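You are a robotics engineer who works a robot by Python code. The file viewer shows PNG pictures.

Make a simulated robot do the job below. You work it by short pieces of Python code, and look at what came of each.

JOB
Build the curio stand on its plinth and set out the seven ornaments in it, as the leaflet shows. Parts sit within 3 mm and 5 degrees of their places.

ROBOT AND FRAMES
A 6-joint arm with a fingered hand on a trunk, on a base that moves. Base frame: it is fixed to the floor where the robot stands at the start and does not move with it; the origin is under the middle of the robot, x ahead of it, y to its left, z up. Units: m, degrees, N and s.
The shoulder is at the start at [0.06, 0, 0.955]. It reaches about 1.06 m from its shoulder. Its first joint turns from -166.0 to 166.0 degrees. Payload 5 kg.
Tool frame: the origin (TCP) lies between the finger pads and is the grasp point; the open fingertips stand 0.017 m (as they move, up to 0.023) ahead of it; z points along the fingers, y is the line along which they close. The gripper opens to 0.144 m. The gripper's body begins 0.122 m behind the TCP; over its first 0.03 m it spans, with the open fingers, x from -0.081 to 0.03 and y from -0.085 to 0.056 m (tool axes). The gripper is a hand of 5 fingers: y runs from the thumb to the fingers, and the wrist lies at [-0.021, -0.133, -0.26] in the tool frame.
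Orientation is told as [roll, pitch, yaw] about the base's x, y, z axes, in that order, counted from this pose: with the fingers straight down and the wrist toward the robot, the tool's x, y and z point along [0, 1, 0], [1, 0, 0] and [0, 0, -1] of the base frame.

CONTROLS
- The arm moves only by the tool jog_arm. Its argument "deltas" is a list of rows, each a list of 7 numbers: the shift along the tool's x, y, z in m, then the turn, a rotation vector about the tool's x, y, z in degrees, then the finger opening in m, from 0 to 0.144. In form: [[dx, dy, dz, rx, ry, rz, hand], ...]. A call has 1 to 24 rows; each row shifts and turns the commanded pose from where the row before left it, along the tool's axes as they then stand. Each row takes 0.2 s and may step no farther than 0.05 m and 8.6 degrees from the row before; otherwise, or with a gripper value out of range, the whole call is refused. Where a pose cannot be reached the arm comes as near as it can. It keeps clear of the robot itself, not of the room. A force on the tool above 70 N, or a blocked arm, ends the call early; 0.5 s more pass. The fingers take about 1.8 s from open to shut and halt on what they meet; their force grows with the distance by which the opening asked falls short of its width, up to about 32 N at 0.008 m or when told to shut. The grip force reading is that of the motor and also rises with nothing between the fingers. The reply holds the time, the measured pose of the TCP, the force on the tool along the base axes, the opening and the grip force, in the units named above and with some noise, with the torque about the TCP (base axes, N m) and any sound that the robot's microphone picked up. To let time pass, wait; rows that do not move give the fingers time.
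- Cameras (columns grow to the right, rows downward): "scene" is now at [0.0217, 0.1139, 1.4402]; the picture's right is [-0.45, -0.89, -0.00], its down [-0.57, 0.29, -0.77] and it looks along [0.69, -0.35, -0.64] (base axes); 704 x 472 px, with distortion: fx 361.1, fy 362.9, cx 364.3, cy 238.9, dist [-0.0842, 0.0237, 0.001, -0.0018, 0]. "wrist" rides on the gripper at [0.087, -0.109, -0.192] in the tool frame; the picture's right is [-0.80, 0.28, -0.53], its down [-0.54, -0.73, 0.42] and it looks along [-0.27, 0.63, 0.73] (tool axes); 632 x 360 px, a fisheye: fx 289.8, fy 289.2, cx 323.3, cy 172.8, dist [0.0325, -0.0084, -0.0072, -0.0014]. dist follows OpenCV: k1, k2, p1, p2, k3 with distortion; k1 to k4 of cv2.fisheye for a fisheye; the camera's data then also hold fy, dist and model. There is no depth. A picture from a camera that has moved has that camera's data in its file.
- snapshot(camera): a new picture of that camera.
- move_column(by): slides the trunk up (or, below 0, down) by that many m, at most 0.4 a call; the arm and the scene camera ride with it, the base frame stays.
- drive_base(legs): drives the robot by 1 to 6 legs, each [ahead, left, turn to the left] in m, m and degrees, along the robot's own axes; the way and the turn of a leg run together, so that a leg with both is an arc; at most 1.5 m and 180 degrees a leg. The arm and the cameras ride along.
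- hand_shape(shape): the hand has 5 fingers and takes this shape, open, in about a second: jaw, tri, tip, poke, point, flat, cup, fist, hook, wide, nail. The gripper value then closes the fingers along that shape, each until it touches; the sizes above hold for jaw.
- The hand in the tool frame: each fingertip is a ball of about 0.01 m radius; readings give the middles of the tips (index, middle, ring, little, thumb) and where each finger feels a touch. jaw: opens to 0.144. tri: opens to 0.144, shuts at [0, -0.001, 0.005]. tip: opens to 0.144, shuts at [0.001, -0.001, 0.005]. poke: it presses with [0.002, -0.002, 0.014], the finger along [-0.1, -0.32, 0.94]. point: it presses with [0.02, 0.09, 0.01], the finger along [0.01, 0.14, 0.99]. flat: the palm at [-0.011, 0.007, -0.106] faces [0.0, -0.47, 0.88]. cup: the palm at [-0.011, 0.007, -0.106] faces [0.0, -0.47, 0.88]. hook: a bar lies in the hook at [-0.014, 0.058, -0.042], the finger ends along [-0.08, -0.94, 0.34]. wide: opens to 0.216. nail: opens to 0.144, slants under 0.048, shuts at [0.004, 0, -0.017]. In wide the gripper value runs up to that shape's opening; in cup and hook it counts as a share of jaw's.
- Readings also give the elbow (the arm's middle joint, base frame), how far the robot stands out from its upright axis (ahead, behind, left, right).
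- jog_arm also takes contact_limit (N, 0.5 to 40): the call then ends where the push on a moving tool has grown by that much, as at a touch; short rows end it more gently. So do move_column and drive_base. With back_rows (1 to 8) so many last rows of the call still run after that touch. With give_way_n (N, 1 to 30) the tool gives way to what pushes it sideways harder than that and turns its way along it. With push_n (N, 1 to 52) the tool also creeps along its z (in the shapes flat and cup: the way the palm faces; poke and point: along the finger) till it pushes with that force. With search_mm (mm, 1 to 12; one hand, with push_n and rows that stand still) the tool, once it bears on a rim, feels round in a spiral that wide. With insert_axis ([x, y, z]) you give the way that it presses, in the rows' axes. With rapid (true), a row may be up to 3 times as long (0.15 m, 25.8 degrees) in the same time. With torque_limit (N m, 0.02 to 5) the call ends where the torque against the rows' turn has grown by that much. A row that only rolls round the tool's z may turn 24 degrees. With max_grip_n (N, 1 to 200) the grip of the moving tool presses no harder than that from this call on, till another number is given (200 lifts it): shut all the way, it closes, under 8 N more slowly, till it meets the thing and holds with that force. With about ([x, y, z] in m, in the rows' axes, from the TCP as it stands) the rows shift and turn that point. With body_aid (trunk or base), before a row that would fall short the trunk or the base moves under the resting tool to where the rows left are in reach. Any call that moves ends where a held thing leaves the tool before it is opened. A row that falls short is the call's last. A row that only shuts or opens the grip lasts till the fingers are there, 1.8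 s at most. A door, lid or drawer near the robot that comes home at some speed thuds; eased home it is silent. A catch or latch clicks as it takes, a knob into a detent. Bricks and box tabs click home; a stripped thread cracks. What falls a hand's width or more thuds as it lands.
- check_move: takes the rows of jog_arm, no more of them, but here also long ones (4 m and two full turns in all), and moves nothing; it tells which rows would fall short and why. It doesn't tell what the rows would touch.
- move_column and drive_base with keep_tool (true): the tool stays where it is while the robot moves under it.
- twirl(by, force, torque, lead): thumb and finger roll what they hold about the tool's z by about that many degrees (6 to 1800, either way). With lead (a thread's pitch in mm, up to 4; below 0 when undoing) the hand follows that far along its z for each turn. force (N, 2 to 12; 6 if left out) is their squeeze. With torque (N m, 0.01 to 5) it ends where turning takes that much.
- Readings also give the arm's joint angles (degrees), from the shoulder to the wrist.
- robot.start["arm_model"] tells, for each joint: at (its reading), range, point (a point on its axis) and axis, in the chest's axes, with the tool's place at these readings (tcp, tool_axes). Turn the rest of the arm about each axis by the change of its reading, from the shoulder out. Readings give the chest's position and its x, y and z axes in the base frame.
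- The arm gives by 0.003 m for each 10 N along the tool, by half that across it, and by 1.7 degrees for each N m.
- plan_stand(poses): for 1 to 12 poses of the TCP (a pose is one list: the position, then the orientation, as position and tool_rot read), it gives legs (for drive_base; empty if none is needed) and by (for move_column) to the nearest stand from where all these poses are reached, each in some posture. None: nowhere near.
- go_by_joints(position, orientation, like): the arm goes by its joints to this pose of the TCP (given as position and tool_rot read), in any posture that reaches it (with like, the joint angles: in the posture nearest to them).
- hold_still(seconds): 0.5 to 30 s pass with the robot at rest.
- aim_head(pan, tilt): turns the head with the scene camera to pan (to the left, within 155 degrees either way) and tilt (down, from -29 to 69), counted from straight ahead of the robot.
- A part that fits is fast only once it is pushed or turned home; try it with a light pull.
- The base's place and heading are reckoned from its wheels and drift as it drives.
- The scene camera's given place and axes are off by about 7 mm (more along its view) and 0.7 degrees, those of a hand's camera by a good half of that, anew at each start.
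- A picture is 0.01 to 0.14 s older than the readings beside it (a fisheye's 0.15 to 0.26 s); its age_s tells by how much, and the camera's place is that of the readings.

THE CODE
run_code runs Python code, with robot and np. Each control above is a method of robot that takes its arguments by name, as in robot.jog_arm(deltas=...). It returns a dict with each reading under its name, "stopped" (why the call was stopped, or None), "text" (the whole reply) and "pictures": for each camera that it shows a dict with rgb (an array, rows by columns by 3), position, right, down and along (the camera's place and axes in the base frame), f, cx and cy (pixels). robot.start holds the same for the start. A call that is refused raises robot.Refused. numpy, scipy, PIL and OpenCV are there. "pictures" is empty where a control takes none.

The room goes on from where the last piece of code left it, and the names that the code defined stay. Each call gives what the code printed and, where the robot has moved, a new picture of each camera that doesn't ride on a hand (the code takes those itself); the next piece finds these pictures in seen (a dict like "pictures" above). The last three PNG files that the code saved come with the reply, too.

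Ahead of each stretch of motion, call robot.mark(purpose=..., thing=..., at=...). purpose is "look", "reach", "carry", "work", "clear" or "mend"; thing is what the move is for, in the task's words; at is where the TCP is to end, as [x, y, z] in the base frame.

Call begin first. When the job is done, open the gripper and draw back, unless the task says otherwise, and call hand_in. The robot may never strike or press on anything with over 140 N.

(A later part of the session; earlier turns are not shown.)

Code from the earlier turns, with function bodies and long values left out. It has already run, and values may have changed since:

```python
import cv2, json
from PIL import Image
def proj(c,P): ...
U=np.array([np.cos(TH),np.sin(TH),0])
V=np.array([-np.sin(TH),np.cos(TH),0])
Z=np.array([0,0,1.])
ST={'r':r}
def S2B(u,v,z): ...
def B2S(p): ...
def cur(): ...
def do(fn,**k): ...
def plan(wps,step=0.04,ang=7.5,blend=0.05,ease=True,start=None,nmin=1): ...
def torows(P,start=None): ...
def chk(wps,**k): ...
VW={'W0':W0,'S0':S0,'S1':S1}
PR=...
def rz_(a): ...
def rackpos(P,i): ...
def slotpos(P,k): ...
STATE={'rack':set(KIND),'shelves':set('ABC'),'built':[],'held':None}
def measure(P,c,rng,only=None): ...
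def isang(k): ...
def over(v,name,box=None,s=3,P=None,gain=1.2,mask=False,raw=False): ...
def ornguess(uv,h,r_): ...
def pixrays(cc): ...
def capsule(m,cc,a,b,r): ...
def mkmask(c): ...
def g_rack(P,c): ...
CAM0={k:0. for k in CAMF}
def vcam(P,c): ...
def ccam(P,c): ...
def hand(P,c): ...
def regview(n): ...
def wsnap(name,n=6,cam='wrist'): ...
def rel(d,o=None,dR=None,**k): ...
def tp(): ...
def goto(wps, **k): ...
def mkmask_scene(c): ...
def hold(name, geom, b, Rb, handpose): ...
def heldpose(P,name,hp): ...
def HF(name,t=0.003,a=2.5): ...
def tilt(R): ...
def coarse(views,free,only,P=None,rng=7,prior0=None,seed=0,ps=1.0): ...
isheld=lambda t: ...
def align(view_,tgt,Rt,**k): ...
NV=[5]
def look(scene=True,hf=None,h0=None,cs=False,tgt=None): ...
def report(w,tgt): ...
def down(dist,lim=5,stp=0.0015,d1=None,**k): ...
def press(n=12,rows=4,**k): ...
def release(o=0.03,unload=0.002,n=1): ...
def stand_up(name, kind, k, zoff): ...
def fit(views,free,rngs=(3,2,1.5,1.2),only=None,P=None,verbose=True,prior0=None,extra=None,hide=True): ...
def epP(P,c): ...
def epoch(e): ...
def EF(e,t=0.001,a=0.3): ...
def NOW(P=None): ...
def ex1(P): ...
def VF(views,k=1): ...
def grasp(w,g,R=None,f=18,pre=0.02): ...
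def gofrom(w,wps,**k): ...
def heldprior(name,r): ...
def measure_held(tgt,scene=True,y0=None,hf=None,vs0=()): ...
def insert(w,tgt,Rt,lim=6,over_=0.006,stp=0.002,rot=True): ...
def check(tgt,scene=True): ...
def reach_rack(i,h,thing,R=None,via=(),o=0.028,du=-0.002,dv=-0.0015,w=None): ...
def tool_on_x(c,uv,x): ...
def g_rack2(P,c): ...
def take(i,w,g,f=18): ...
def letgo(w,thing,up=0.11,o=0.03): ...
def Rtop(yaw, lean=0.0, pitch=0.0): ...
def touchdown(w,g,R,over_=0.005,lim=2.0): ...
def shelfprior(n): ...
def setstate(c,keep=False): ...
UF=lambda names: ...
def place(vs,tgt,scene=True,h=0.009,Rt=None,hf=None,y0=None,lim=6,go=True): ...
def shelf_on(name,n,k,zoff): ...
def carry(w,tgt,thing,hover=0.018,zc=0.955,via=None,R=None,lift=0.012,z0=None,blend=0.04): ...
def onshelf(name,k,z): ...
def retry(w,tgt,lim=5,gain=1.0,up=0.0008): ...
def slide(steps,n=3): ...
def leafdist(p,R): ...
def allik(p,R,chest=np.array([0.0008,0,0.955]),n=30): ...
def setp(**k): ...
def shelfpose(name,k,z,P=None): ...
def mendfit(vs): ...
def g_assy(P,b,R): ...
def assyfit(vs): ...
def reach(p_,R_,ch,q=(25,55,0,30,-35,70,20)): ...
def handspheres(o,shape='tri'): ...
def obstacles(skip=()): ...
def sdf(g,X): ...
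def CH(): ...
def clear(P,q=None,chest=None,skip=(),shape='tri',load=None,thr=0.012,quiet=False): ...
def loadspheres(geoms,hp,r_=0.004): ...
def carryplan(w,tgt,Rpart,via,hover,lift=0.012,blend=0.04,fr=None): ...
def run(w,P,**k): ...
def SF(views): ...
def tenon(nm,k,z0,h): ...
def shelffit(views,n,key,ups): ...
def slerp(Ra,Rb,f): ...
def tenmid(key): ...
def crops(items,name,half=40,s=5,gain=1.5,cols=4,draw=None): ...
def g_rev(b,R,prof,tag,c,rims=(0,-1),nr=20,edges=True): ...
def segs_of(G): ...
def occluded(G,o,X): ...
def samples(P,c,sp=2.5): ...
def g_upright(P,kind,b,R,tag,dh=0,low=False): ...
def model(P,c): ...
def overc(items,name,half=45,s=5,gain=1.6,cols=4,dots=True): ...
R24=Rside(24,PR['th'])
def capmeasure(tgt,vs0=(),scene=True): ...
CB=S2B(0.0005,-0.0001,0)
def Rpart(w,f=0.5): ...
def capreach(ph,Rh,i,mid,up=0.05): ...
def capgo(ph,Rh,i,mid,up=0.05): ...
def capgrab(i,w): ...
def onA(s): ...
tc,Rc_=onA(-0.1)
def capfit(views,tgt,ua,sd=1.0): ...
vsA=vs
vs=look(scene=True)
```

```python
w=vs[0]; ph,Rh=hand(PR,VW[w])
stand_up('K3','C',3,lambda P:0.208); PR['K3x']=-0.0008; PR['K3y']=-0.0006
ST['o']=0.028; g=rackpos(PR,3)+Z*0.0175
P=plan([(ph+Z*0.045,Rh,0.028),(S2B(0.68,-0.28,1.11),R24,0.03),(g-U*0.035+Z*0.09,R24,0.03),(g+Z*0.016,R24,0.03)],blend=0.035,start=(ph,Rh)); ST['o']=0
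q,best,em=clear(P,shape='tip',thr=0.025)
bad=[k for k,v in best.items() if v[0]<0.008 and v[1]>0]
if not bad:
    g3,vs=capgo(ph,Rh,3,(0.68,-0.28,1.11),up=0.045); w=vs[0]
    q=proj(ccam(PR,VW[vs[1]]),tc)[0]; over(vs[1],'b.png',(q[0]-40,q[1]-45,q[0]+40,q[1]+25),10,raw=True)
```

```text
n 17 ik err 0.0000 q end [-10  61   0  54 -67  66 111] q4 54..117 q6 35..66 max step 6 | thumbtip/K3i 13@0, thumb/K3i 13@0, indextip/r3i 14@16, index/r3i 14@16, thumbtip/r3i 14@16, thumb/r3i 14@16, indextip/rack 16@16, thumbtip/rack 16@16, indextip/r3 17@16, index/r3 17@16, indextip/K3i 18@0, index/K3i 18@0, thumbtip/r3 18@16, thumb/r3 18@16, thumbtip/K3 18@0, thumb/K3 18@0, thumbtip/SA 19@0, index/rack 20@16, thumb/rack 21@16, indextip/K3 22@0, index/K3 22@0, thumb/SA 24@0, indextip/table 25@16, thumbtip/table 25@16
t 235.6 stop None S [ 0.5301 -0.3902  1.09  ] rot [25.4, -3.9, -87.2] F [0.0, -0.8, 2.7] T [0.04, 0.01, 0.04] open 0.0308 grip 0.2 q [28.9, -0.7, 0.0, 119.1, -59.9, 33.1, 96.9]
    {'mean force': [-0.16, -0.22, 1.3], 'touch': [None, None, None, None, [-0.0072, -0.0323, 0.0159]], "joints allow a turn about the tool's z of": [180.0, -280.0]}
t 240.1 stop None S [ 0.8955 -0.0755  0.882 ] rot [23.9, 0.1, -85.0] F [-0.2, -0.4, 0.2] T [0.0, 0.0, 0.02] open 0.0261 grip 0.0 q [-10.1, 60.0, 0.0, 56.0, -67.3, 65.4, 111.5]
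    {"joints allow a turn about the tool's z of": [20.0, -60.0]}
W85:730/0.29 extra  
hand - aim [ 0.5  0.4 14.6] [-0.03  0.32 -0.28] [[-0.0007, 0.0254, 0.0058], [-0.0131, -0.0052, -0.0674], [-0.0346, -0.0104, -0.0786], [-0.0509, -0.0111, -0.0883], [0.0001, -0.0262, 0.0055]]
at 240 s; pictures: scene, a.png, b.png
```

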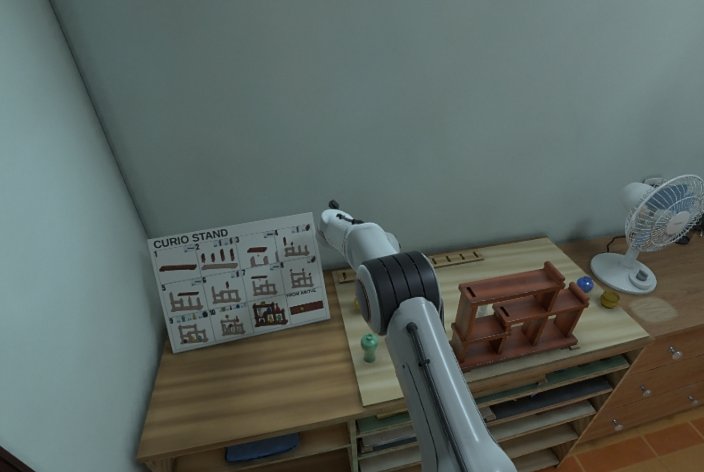

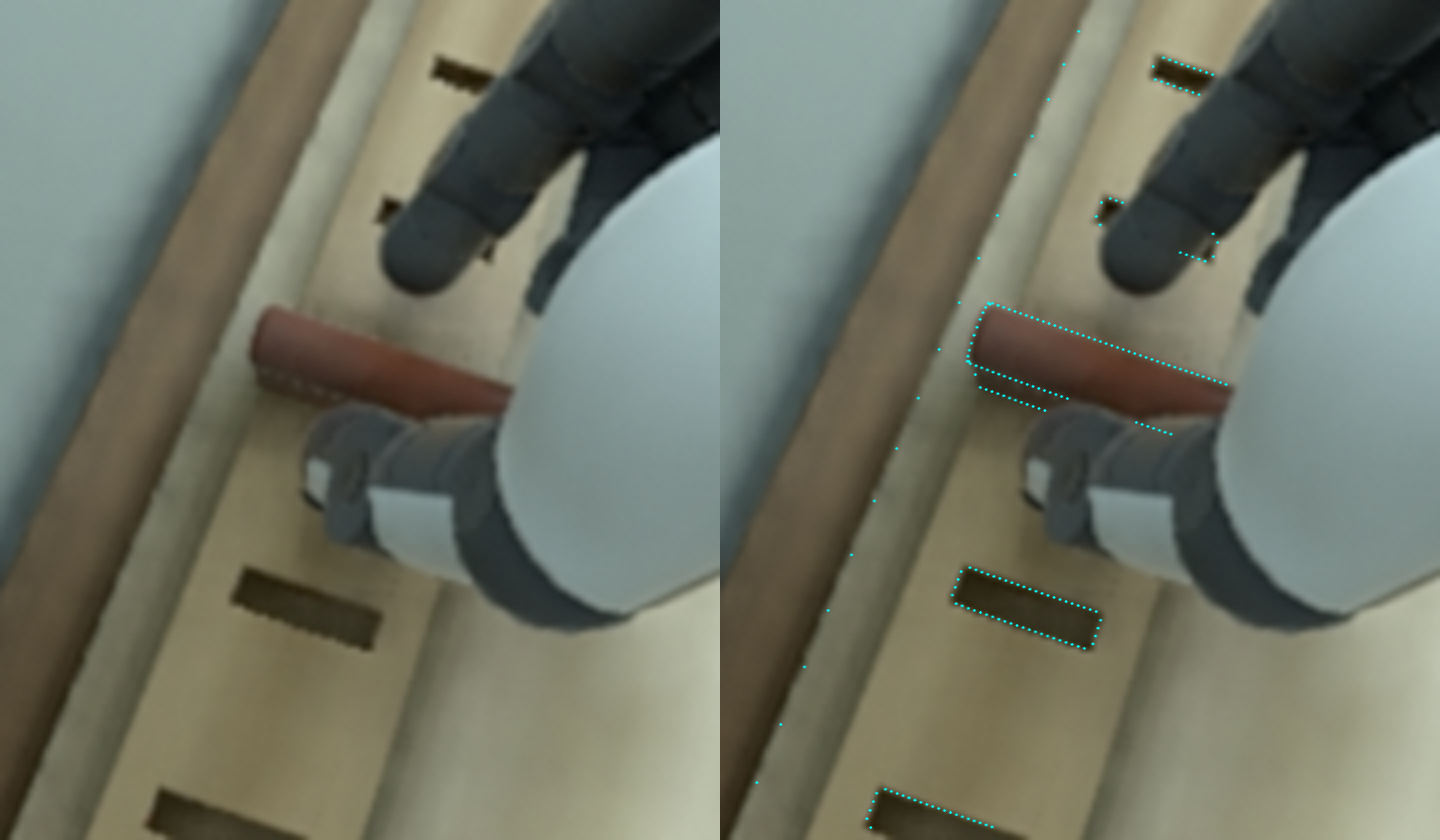

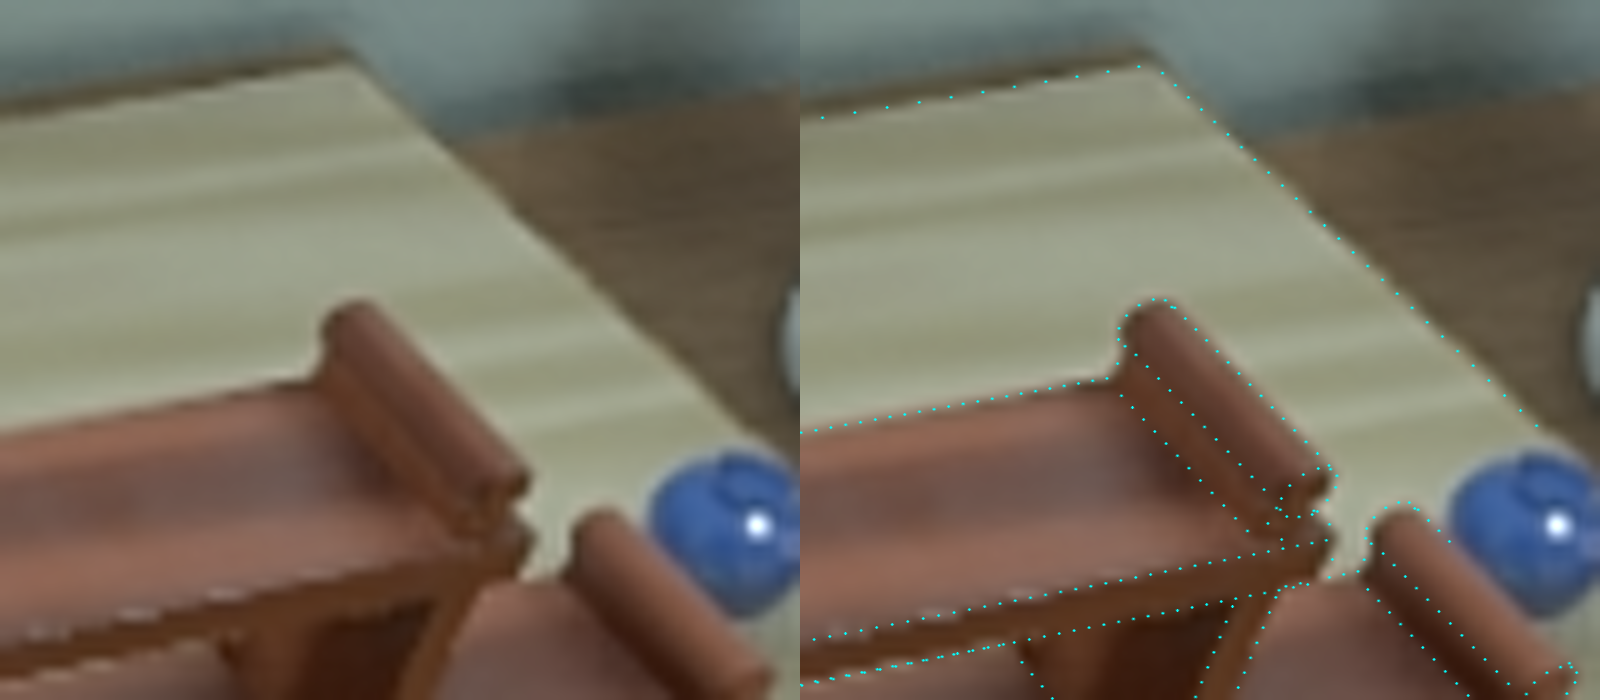

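```python
def capgrab(i,w,dv=-0.001):
    g=rackpos(PR,i)+Z*0.0195+V*dv+U*-0.002
    ph,Rh=hand(PR,VW[w]); p,Rc=cur(); dR=R24@Rh.T; q=p+g-ph; h=ph[2]-g[2]
    r=do(robot.jog_arm,deltas=torows([(q+Z*z,dR@Rc,0.03) for z in np.linspace(h,0,4)[1:]]),contact_limit=2.5)
    w=look(scene=False)[0]; print('hand - aim',np.round(B2S(hand(PR,VW[w])[0]-g)*1e3,1))
    w,r=take(i,w,g,f=14); over(w,'a.png',(220,150,400,360),4,raw=True,gain=1.6); return w
w=capgrab(3,w)
ph,Rh=hand(PR,VW[w]); b,Rb=heldpose(PR,'h3',(ph,Rh)); L=loadspheres(STATE['held'](PR,{'name':w}),(ph,Rh))
tc,Rc_=onA(0.1); print(B2S(tc))
P=carryplan(w,tc+CB,rz_(PR['th']-1.0),[b+Z*0.08-U*0.01,S2B(0.70,-0.15,1.10),tc+Z*0.055],0.013); clear(P,shape='tip',load=L,thr=0.025);
```

```text
t 241.2 stop None S [ 0.8956 -0.0755  0.868 ] rot [23.9, 0.0, -85.0] F [-0.1, -0.4, -0.4] T [-0.01, -0.04, 0.02] open 0.0261 grip 0.1 q [-10.0, 61.0, 0.0, 56.1, -67.6, 64.4, 112.8]
    {"joints allow a turn about the tool's z of": [20.0, -60.0]}
W86:740/0.31 extra  
hand - aim [-0.1 -1.8  0.2]
t 243.1 stop None S [ 0.8957 -0.0734  0.8684] rot [23.9, 0.1, -85.1] F [-0.8, 0.9, -0.4] T [0.01, 0.03, 0.03] open 0.0111 grip 14.1 q [-10.2, 61.2, 0.0, 55.8, -67.6, 64.8, 112.8]
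    {'mean force': [0.19, 0.38, 0.19], 'touch': [[0.0013, 0.0054, 0.005], None, None, None, [-0.0002, -0.0075, 0.0058]], "joints allow a turn about the tool's z of": [20.0, -60.0]}
   tips [[0.0013, 0.0123, 0.0051], [-0.012, -0.0052, -0.0763], [-0.0349, -0.0102, -0.0869], [-0.0521, -0.0082, -0.0958], [-0.0009, -0.0172, 0.0033]]
W87:558/0.33 extra  
in hand [ 0.0021  0.0023 -0.0219]
[ 0.533  -0.188   1.0721]
n 17 ik err 0.0000 q end [  3 -13   0 127 -63  57 104] q4 56..127 q6 56..67 max step 7 | load/rack -3@0, load/table 6@0, load/SA 7@16, indextip/rack 8@0, thumbtip/rack 8@0, index/rack 12@0, thumb/rack 13@0, load/UTt 16@16, indextip/table 17@0, thumbtip/table 17@0, indextip/SA 17@16, thumbtip/SA 17@16, index/table 21@0, load/UT 21@16, index/SA 21@16, thumb/table 21@0, thumb/SA 22@16, load/wall 24@0
at 243 s; pictures: scene, a.png
```

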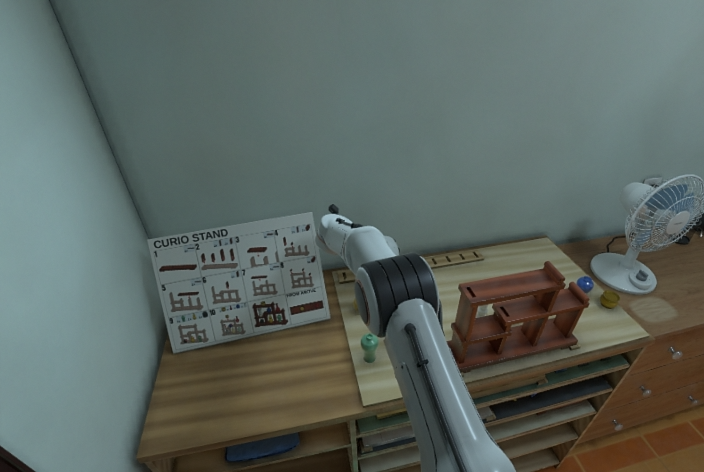

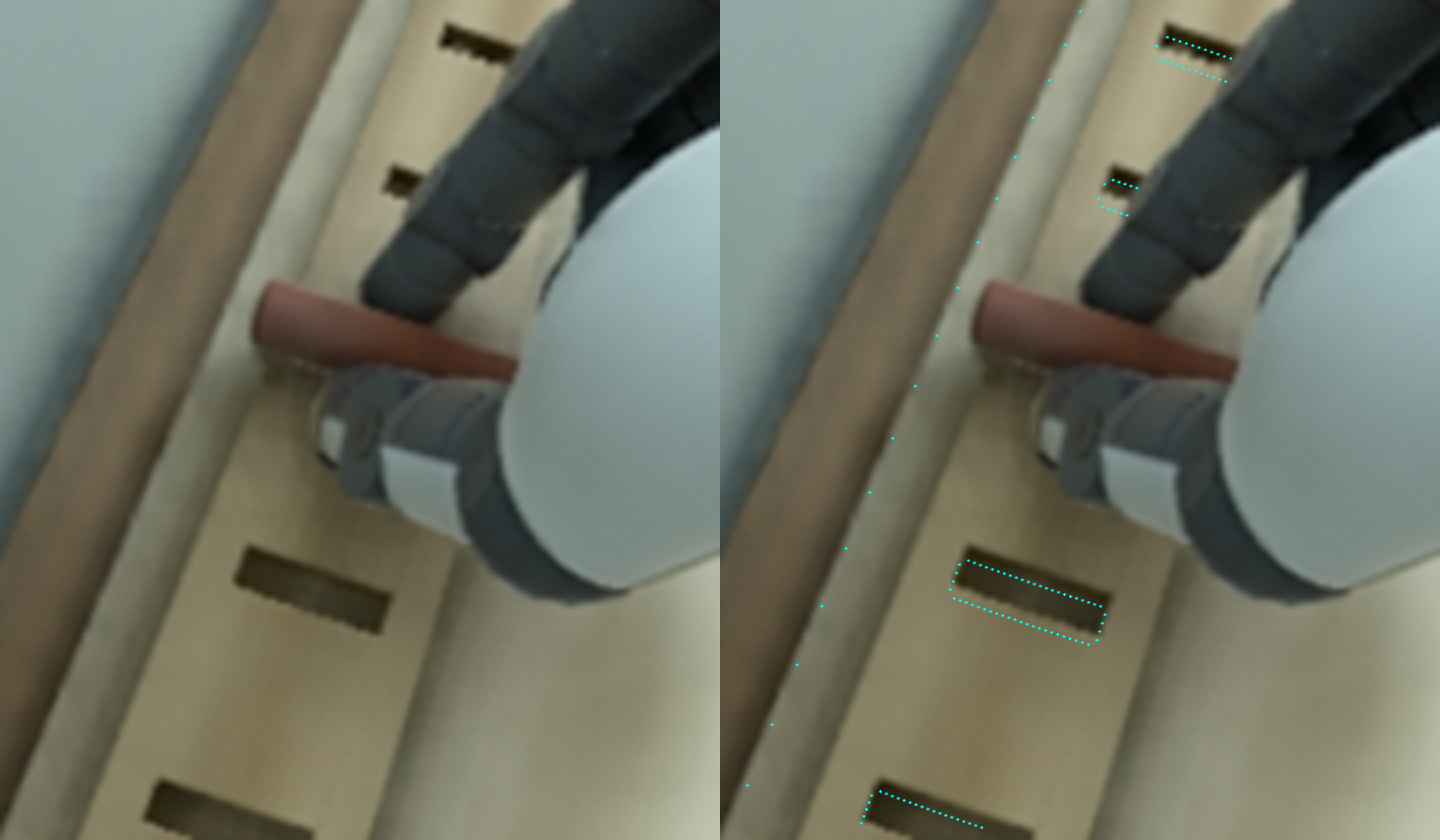

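```python
over(w,'b.png',(0,0,632,360),2,raw=False,gain=1.3)
for k in VF([w]): PR[k]=0.
coarse([w],VF([w],1.5),lambda t:not isheld(t),prior0=CAM0)
fit([w],VF([w]),rngs=(2,1.5,1.2),prior0=CAM0,only=lambda t:not isheld(t))
over(w,'a.png',(0,0,632,360),2,raw=False,gain=1.3)
print(np.round(B2S(hand(PR,VW[w])[0]-rackpos(PR,3))*1e3,1), np.round(B2S(hand(PR,VW['W86'])[0]-rackpos(PR,3))*1e3,1))
```

```text
coarse n 852 score 1022.8 (was 621.1) W87_0 -0.6, W87_1 0.7, W87_2 -0.6, W87_3 -2.1, W87_4 2.8, W87_5 -1.4
W87:683/0.31 extra  
[-1.7  0.  19.4] [-2.1 -2.8 19.7]
at 243 s; pictures: b.png, a.png
```

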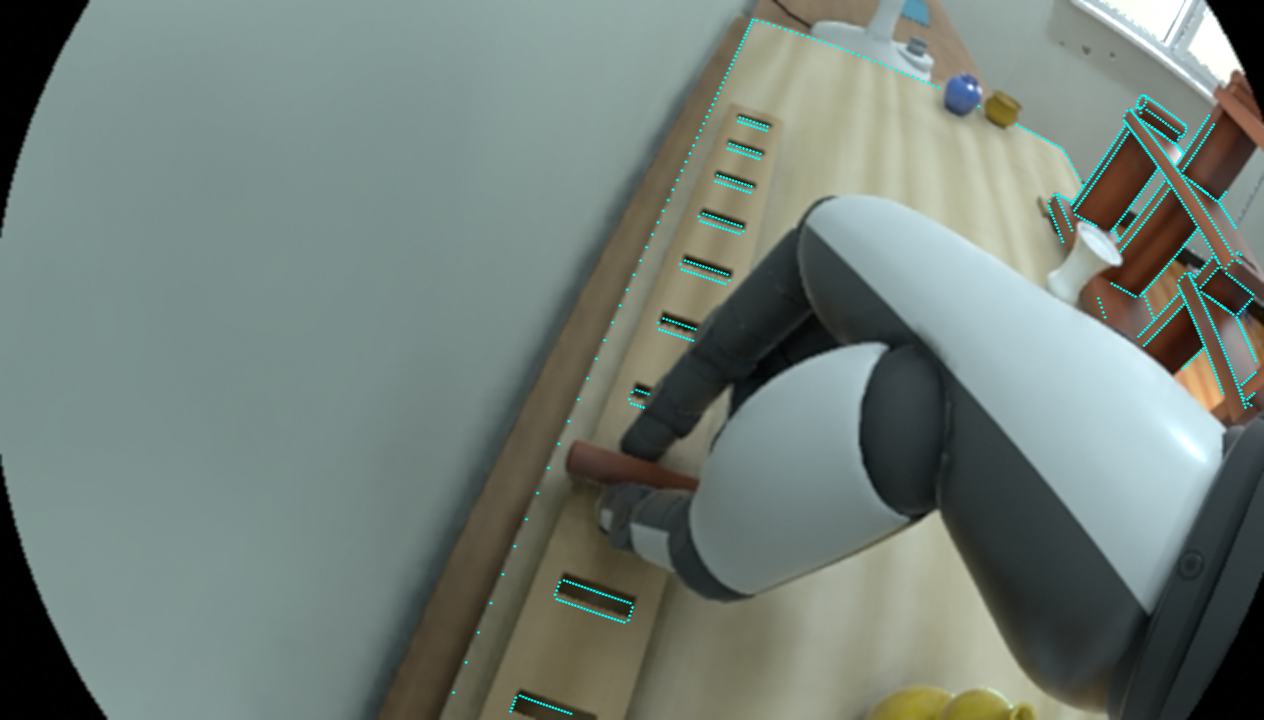

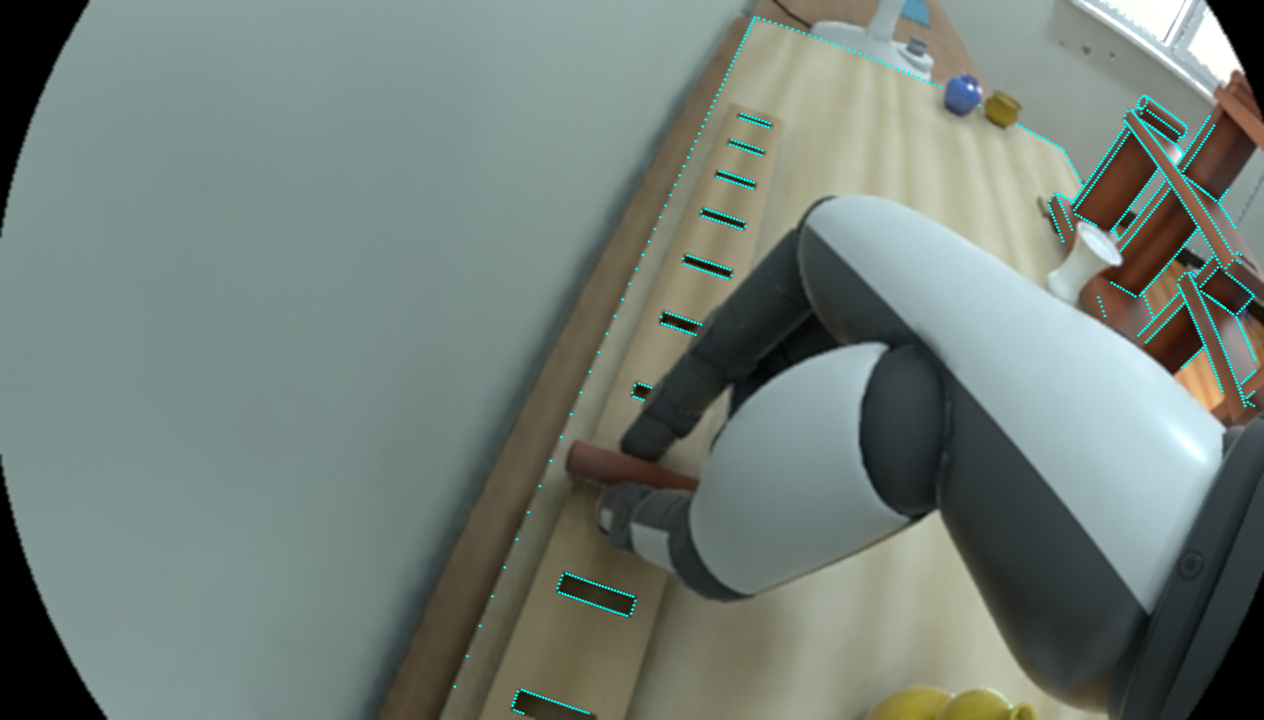

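```python
def look(scene=True):
    NV[0]+=1; w='W%d'%NV[0]; vs=[w]; wsnap(w)
    if scene: s='S%d'%NV[0]; c=wsnap(s,cam='scene'); c['hv']=w; vs.append(s)
    nh=lambda t:not isheld(t)
    coarse([w],VF([w],1.2),nh,prior0=CAM0,ps=2)
    fit([w],VF([w]),rngs=(1.8,1.4,1.2),prior0=CAM0,only=nh)
    return vs
hold('h3',lambda P,b,R:g_upright(P,'C',b,R,'held',low=True),rackpos(PR,3),rz_(PR['th']),hand(PR,VW[w]))
ph,Rh=hand(PR,VW[w]); b,Rb=heldpose(PR,'h3',(ph,Rh))
P=carryplan(w,tc+CB,rz_(PR['th']-1.0),[b+Z*0.08-U*0.01,S2B(0.70,-0.15,1.10),tc+Z*0.055],0.013)
robot.mark(purpose='carry',thing='cap',at=[float(x) for x in P[-1][0]-Z*0.013])
r=run(w,P)
vs=capmeasure(tc)
T=[]
for v in ('W86','W87',vs[0],'W75'):
    im=VW[v]['rgb'][208:258,272:322].astype(np.float32); im=im/np.percentile(im[...,0],60)*150
    t=np.clip(cv2.resize(im,None,fx=9,fy=9,interpolation=cv2.INTER_CUBIC),0,255).astype(np.uint8); cv2.putText(t,v,(4,16),0,.5,(0,0,255),1); T.append(t)
Image.fromarray(np.concatenate(T,1)).save('c.png')
```

```text
t 247.1 stop None S [ 0.5294 -0.1939  1.102 ] rot [24.5, 0.2, -85.7] F [-0.2, 0.3, 0.8] T [-0.03, 0.01, -0.02] open 0.0111 grip 13.7 q [3.9, -12.9, 0.0, 127.9, -63.0, 54.8, 104.1]
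    {'touch': [[0.001, 0.0061, 0.0056], None, None, None, [-0.0001, -0.0078, 0.0046]], "joints allow a turn about the tool's z of": [160.0, -40.0]}
coarse n 544 score 548.9 (was 427.9) W88_0 -1.1, W88_1 0.1, W88_2 -0.3, W88_3 1.9, W88_4 -0.0, W88_5 0.2
W88:432/0.32 extra  
coarse n 76 score 47.0 (was 37.8) h3x 0.1, h3y 1.7, h3z -0.0, h3u_a -2.36, h3v_a -0.15, h3z_a 0.12
coarse n 75 score 56.1 (was 52.4) h3x 0.2, h3y 1.0, h3z -0.5, h3u_a -1.64, h3v_a -1.18, h3z_a 0.72
W88:451/0.31 S88:406/0.26 extra  h3x 0.2±0.2, h3y 0.8±0.5, h3z -0.1±0.8, h3u_a 0.18±3.32, h3v_a 0.59±1.60, h3z_a 1.30±1.01
part - target mm [-1.4 -4.   9.9] tilt [ 0.4  -0.18  0.82]
at 247 s; pictures: scene, a.png, b.png, c.png
```

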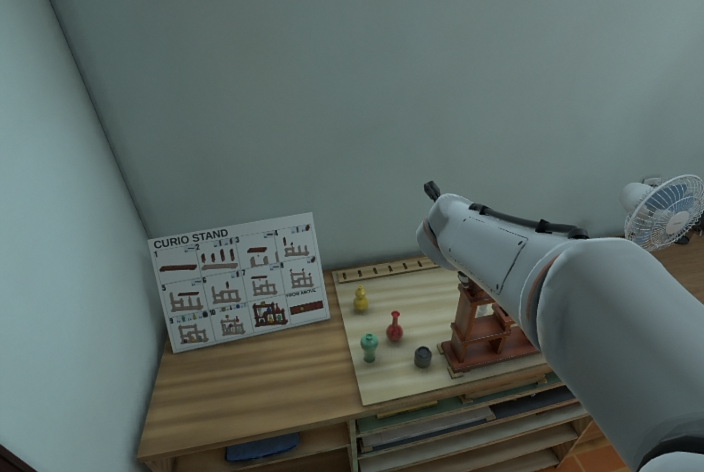

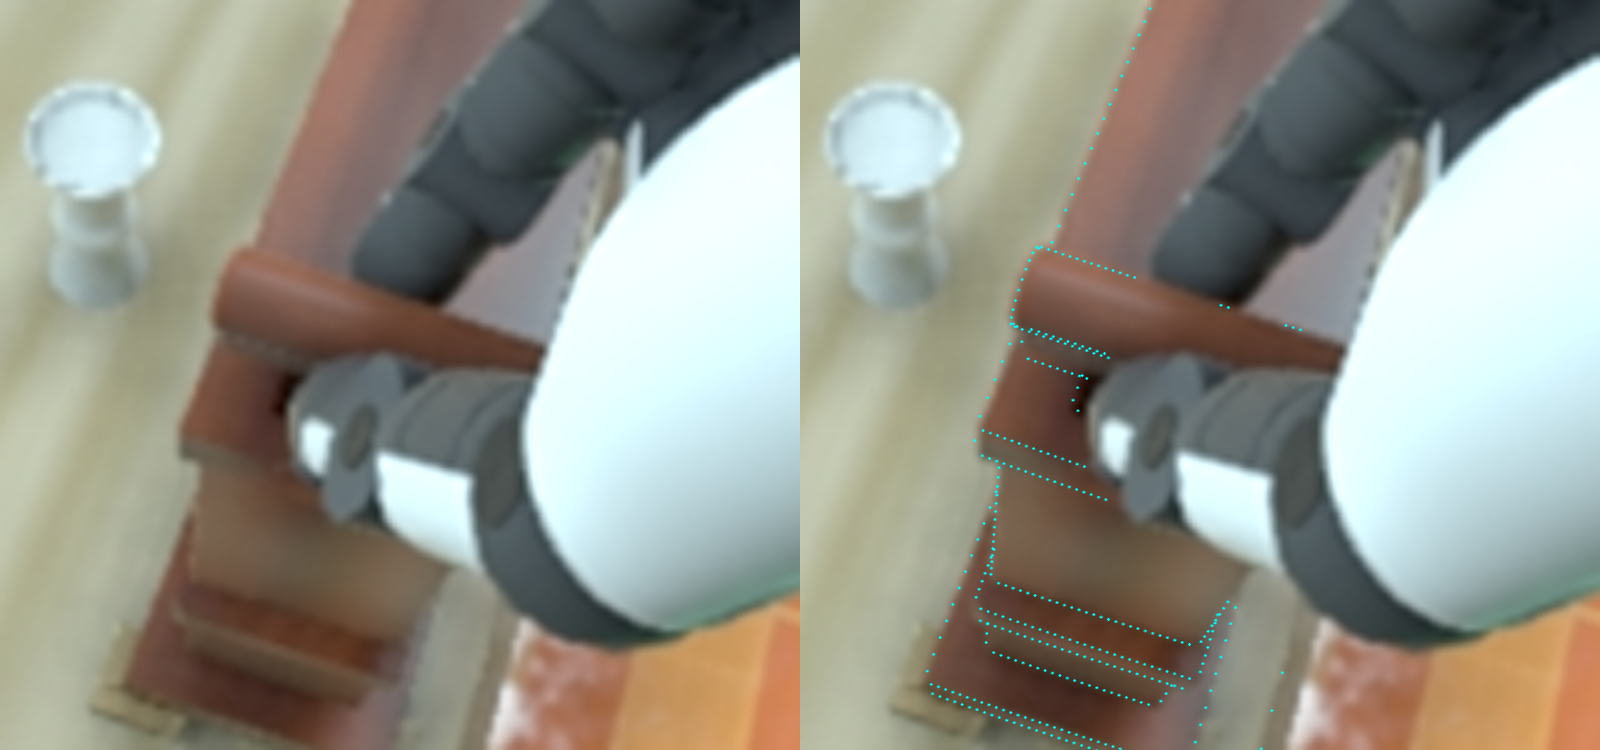

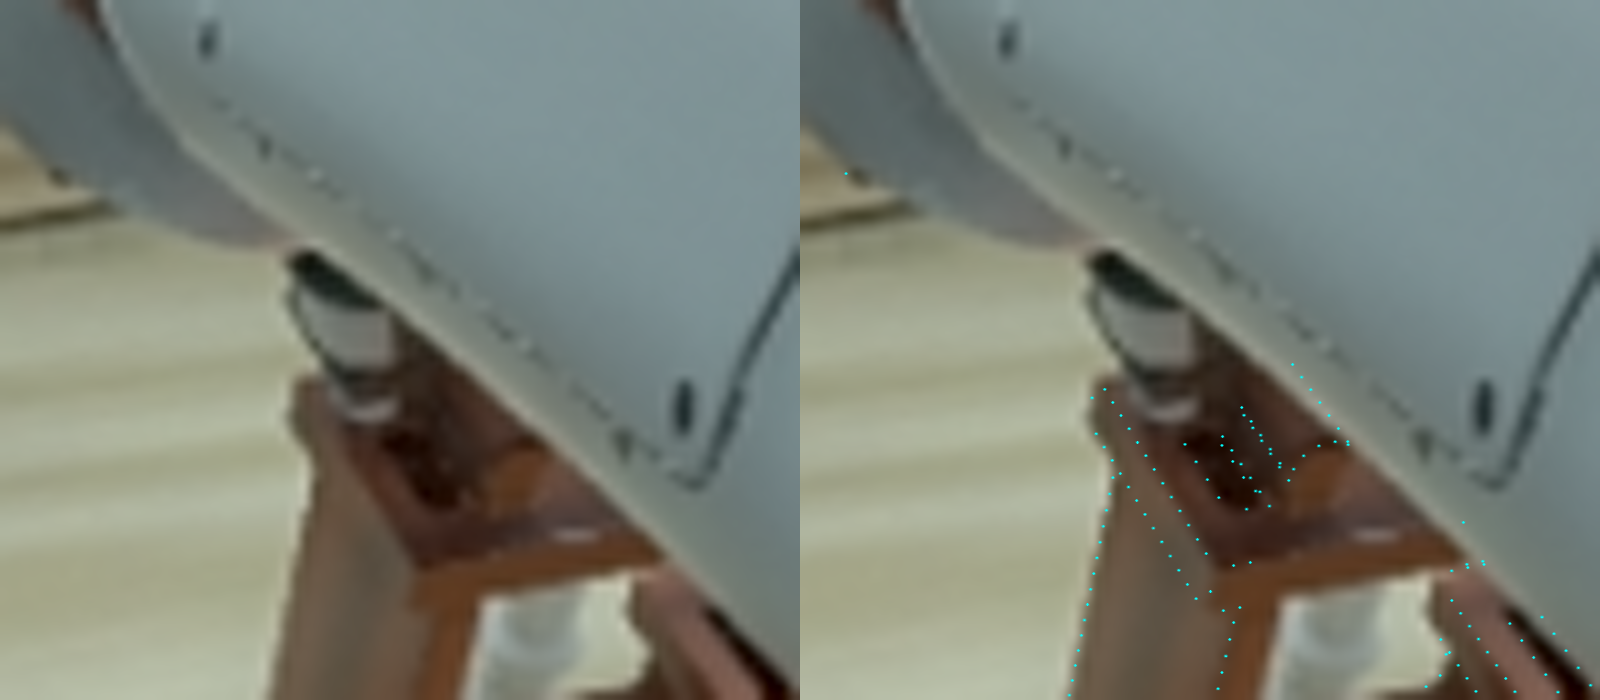

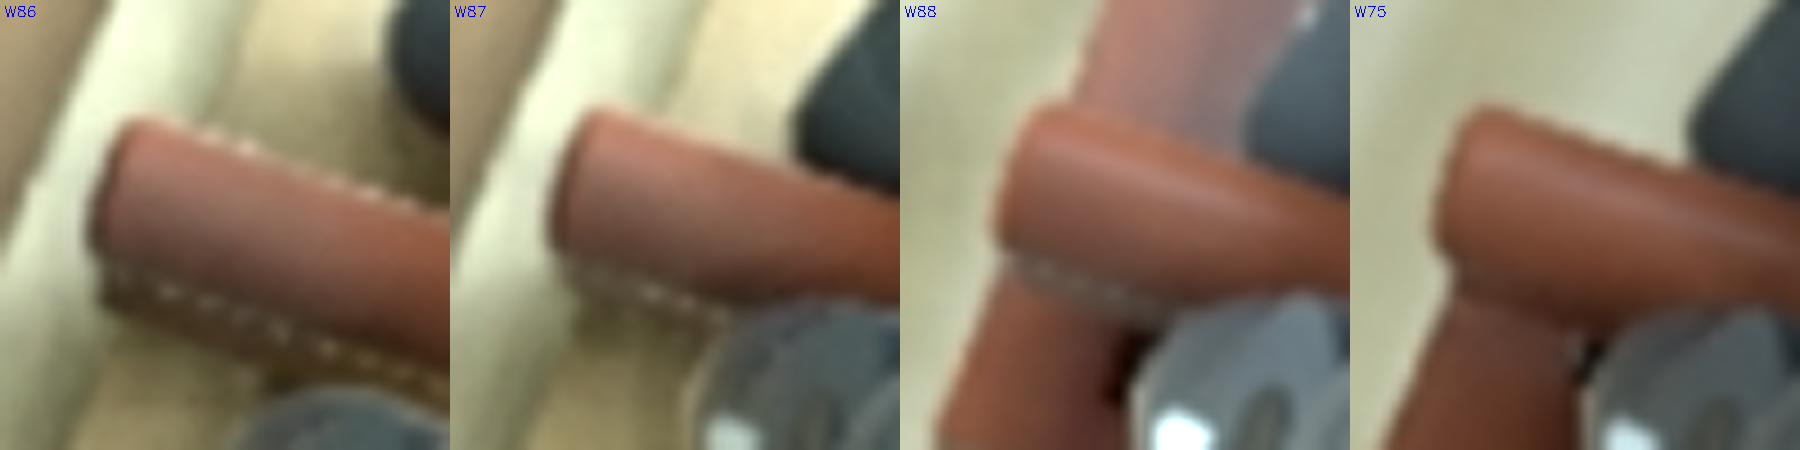

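```python
PR['h3u_a']=-4; PR['h3y']+=0.0003
capfit(vs,tc,-4,1.0); vsA=vs
r=align(vs[0],tc+S2B(0.0003,0.0001,0)+Z*0.0085,Rpart(vs[0],0.65)@rz_(-0.4))
vs=look(scene=True); capfit(vsA+vs,tc,-4,1.0)
```

```text
W88:453/0.32 S88:402/0.25 extra  h3x 0.1±0.2, h3y 1.0±0.5, h3z -0.2±0.8, h3u_a -4.09±0.93, h3v_a 0.20±1.18, h3z_a 1.37±0.83
part - target mm [-1.2 -5.3  9.8] tilt [-3.88 -0.56  0.86]
tenon tip - slot [-1.2 -5.7  3.9]
t 247.7 stop None S [ 0.5313 -0.1888  1.1008] rot [24.1, 2.5, -87.1] F [-0.6, -0.3, 0.1] T [0.03, -0.03, 0.03] open 0.0111 grip 13.6 q [4.0, -12.0, 0.0, 126.3, -59.9, 56.1, 102.6]
    {'touch': [[0.0003, 0.006, 0.0055], None, None, None, [-0.0002, -0.009, 0.0048]], "joints allow a turn about the tool's z of": [160.0, -40.0]}
    err mm [0.2 0.5 0.1] deg [-0.21  0.   -0.13]
coarse n 556 score 398.9 (was 167.8) W89_0 22.1, W89_1 2.0, W89_2 -13.9, W89_3 2.3, W89_4 1.5, W89_5 -1.2
W89:354/0.51 extra  
W88:453/0.32 S88:402/0.26 W89:343/0.45 S89:423/0.25 extra  h3x 0.2±0.2, h3y 1.1±0.5, h3z -0.2±0.8, h3u_a -4.14±0.89, h3v_a 0.71±1.04, h3z_a 1.06±0.68
part - target mm [-0.8 -2.5 11.1] tilt [-2.08  0.51 -0.86]
tenon tip - slot [-0.8 -2.7  5.1]
at 248 s; pictures: scene, a.png, b.png
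```

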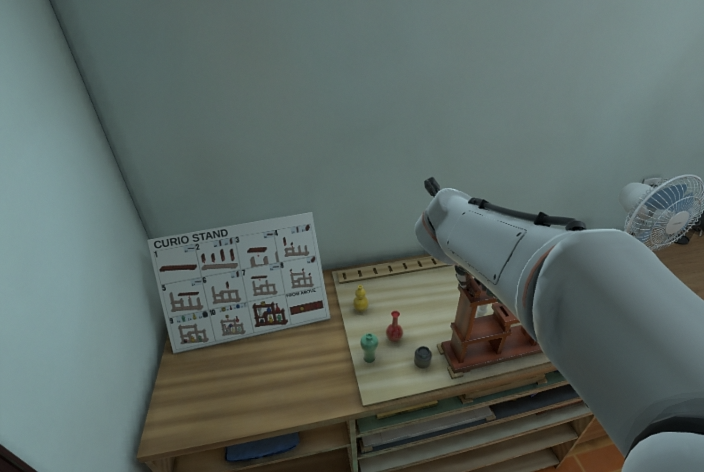

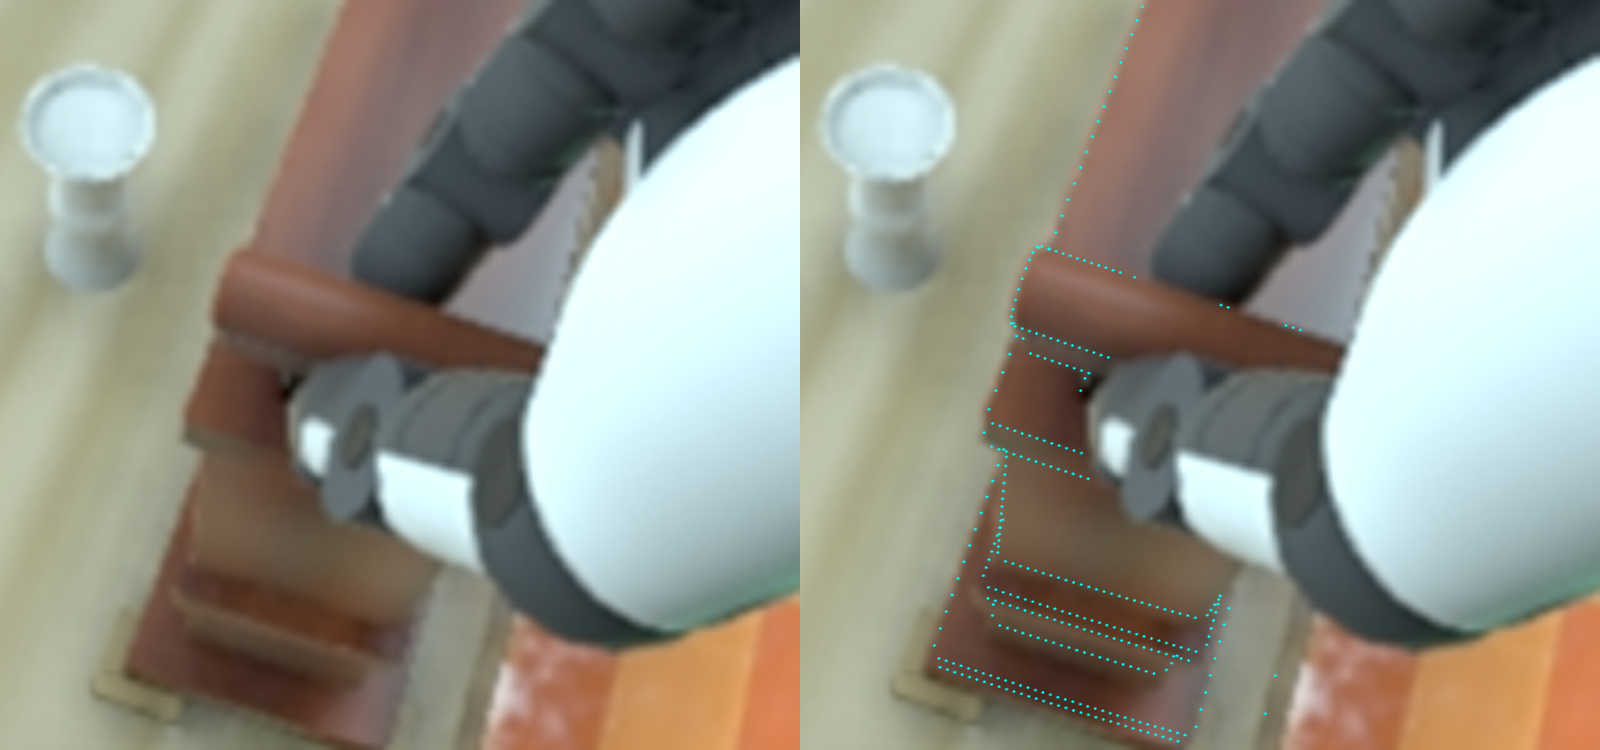

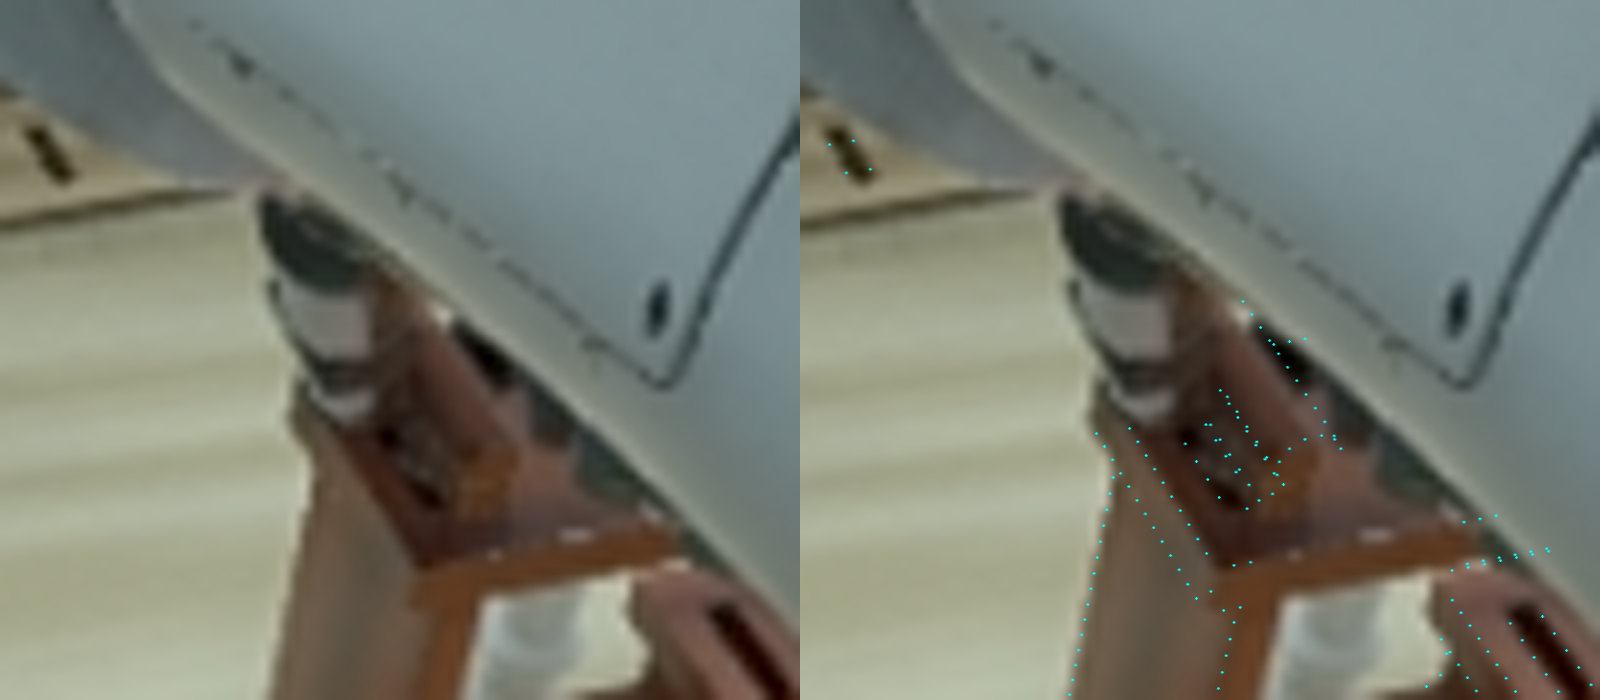

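```python
def refit(w,verbose=True):
    nh=lambda t:not isheld(t); ks=list(VF([w])); out=[]
    for mode in (0,1,2):
        for k in ks: PR[k]=0.
        if mode==1: coarse([w],VF([w],1.0),nh,prior0=CAM0,ps=8)
        fit([w],VF([w]),rngs=(4,3,2,1.5,1.2) if mode==2 else (2.5,1.5,1.2),prior0=CAM0,only=nh,verbose=False)
        m=measure(PR,VW[w],1.5,nh); sc=(m['w']*np.exp(-.5*(m['d']/0.5)**2)).sum(); out.append((sc,{k:PR[k] for k in ks}))
    if verbose: print(w,'scores',[round(o[0]) for o in out])
    PR.update(max(out,key=lambda o:o[0])[1]); fit([w],VF([w]),rngs=(1.2,),prior0=CAM0,only=nh,verbose=verbose)
def look(scene=True):
    NV[0]+=1; w='W%d'%NV[0]; vs=[w]; wsnap(w)
    if scene: s='S%d'%NV[0]; c=wsnap(s,cam='scene'); c['hv']=w; vs.append(s)
    refit(w); return vs
refit(vs[0]); capfit(vsA+vs,tc,-4,1.0)
```

```text
coarse n 556 score 283.3 (was 167.8) W89_0 4.8, W89_1 3.0, W89_2 -2.8, W89_3 1.6, W89_4 -2.1, W89_5 0.4
W89 scores [107, 176, 175]
W89:320/0.47 extra  
W88:454/0.32 S88:403/0.26 W89:345/0.45 S89:422/0.25 extra  h3x 0.2±0.2, h3y 1.1±0.5, h3z -0.1±0.8, h3u_a -4.13±0.89, h3v_a 0.70±1.04, h3z_a 1.04±0.69
part - target mm [-0.8 -2.5 11.2] tilt [-2.06  0.5  -0.87]
tenon tip - slot [-0.8 -2.7  5.2]
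at 248 s; pictures: a.png, b.png
```

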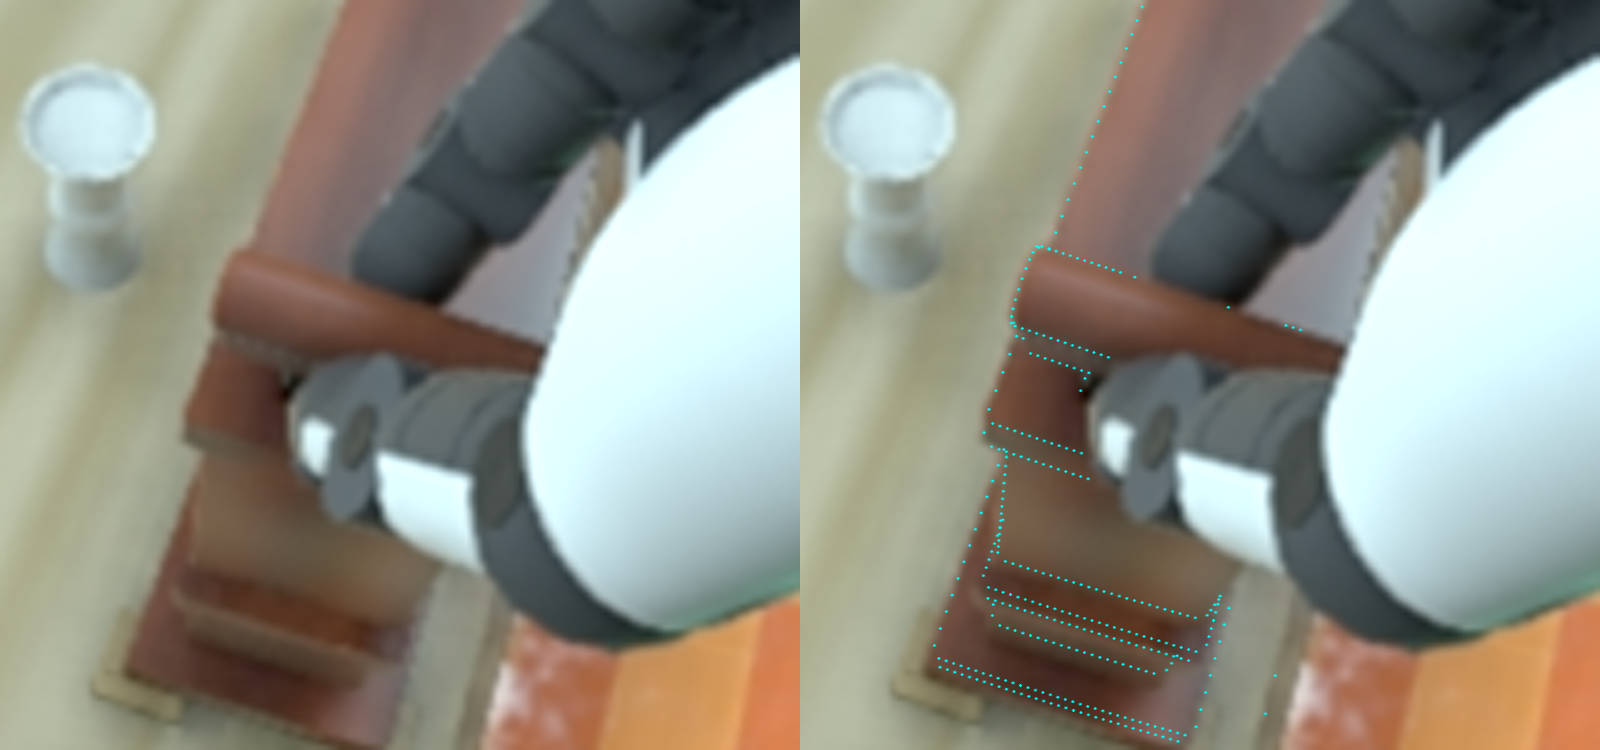

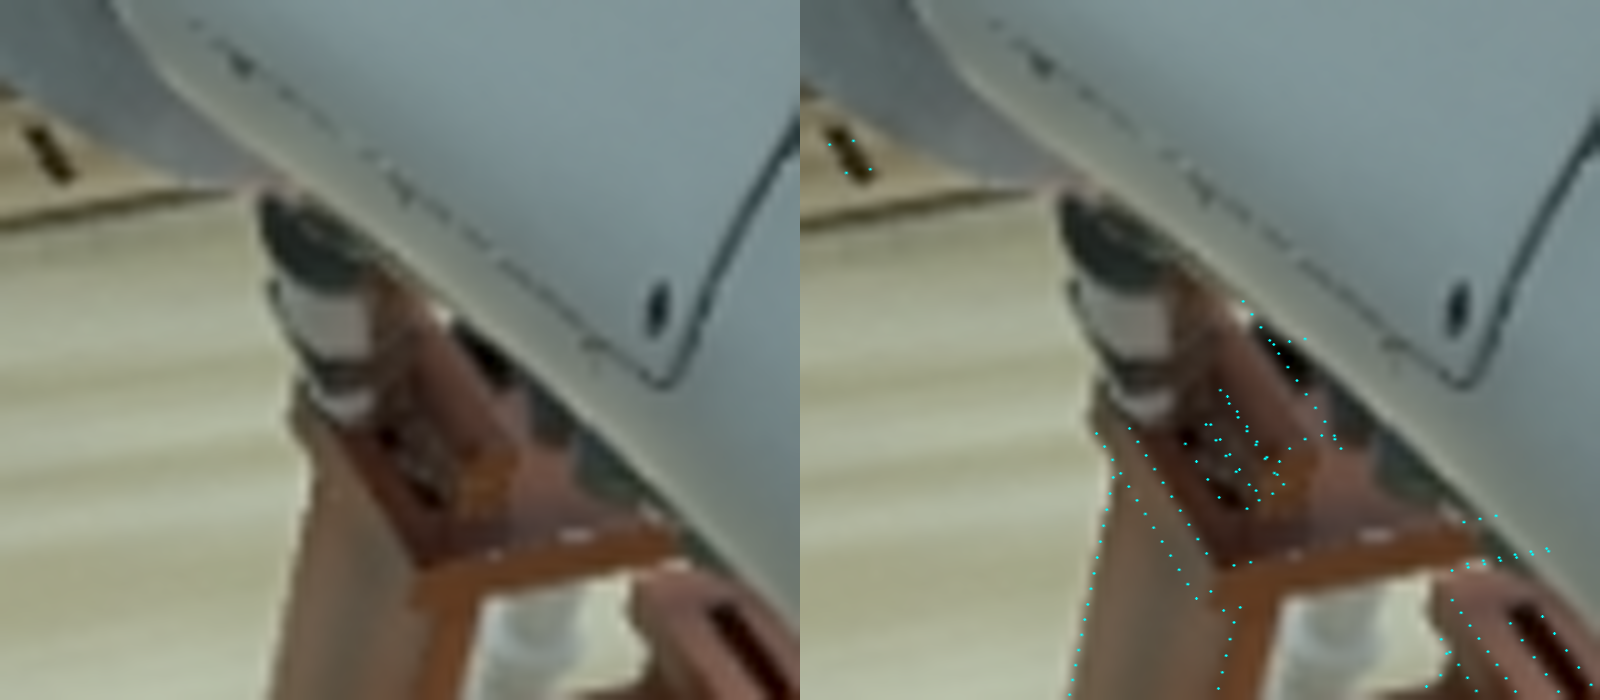

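```python
vs2=look(scene=True); w=vs2[0]
print(np.round([PR[w+'_%d'%i]*1e3 for i in range(6)],1),np.round([PR['W89_%d'%i]*1e3 for i in range(6)],1))
print(VW[w]['position']-VW['W89']['position'], VW[w]['along']-VW['W89']['along'])
over(w,'a.png',(0,0,632,360),2.5,raw=False,gain=1.2)
```

```text
coarse n 556 score 279.6 (was 165.3) W90_0 4.8, W90_1 2.7, W90_2 -2.9, W90_3 1.7, W90_4 -2.2, W90_5 0.6
W90 scores [105, 174, 173]
W90:321/0.51 extra  
[ 8.1  3.3 -5.3  1.5 -1.4 -0.4] [ 7.2  3.2 -4.5  1.6 -1.6 -0.3]
[0. 0. 0.] [0. 0. 0.]
at 248 s; pictures: a.png
```

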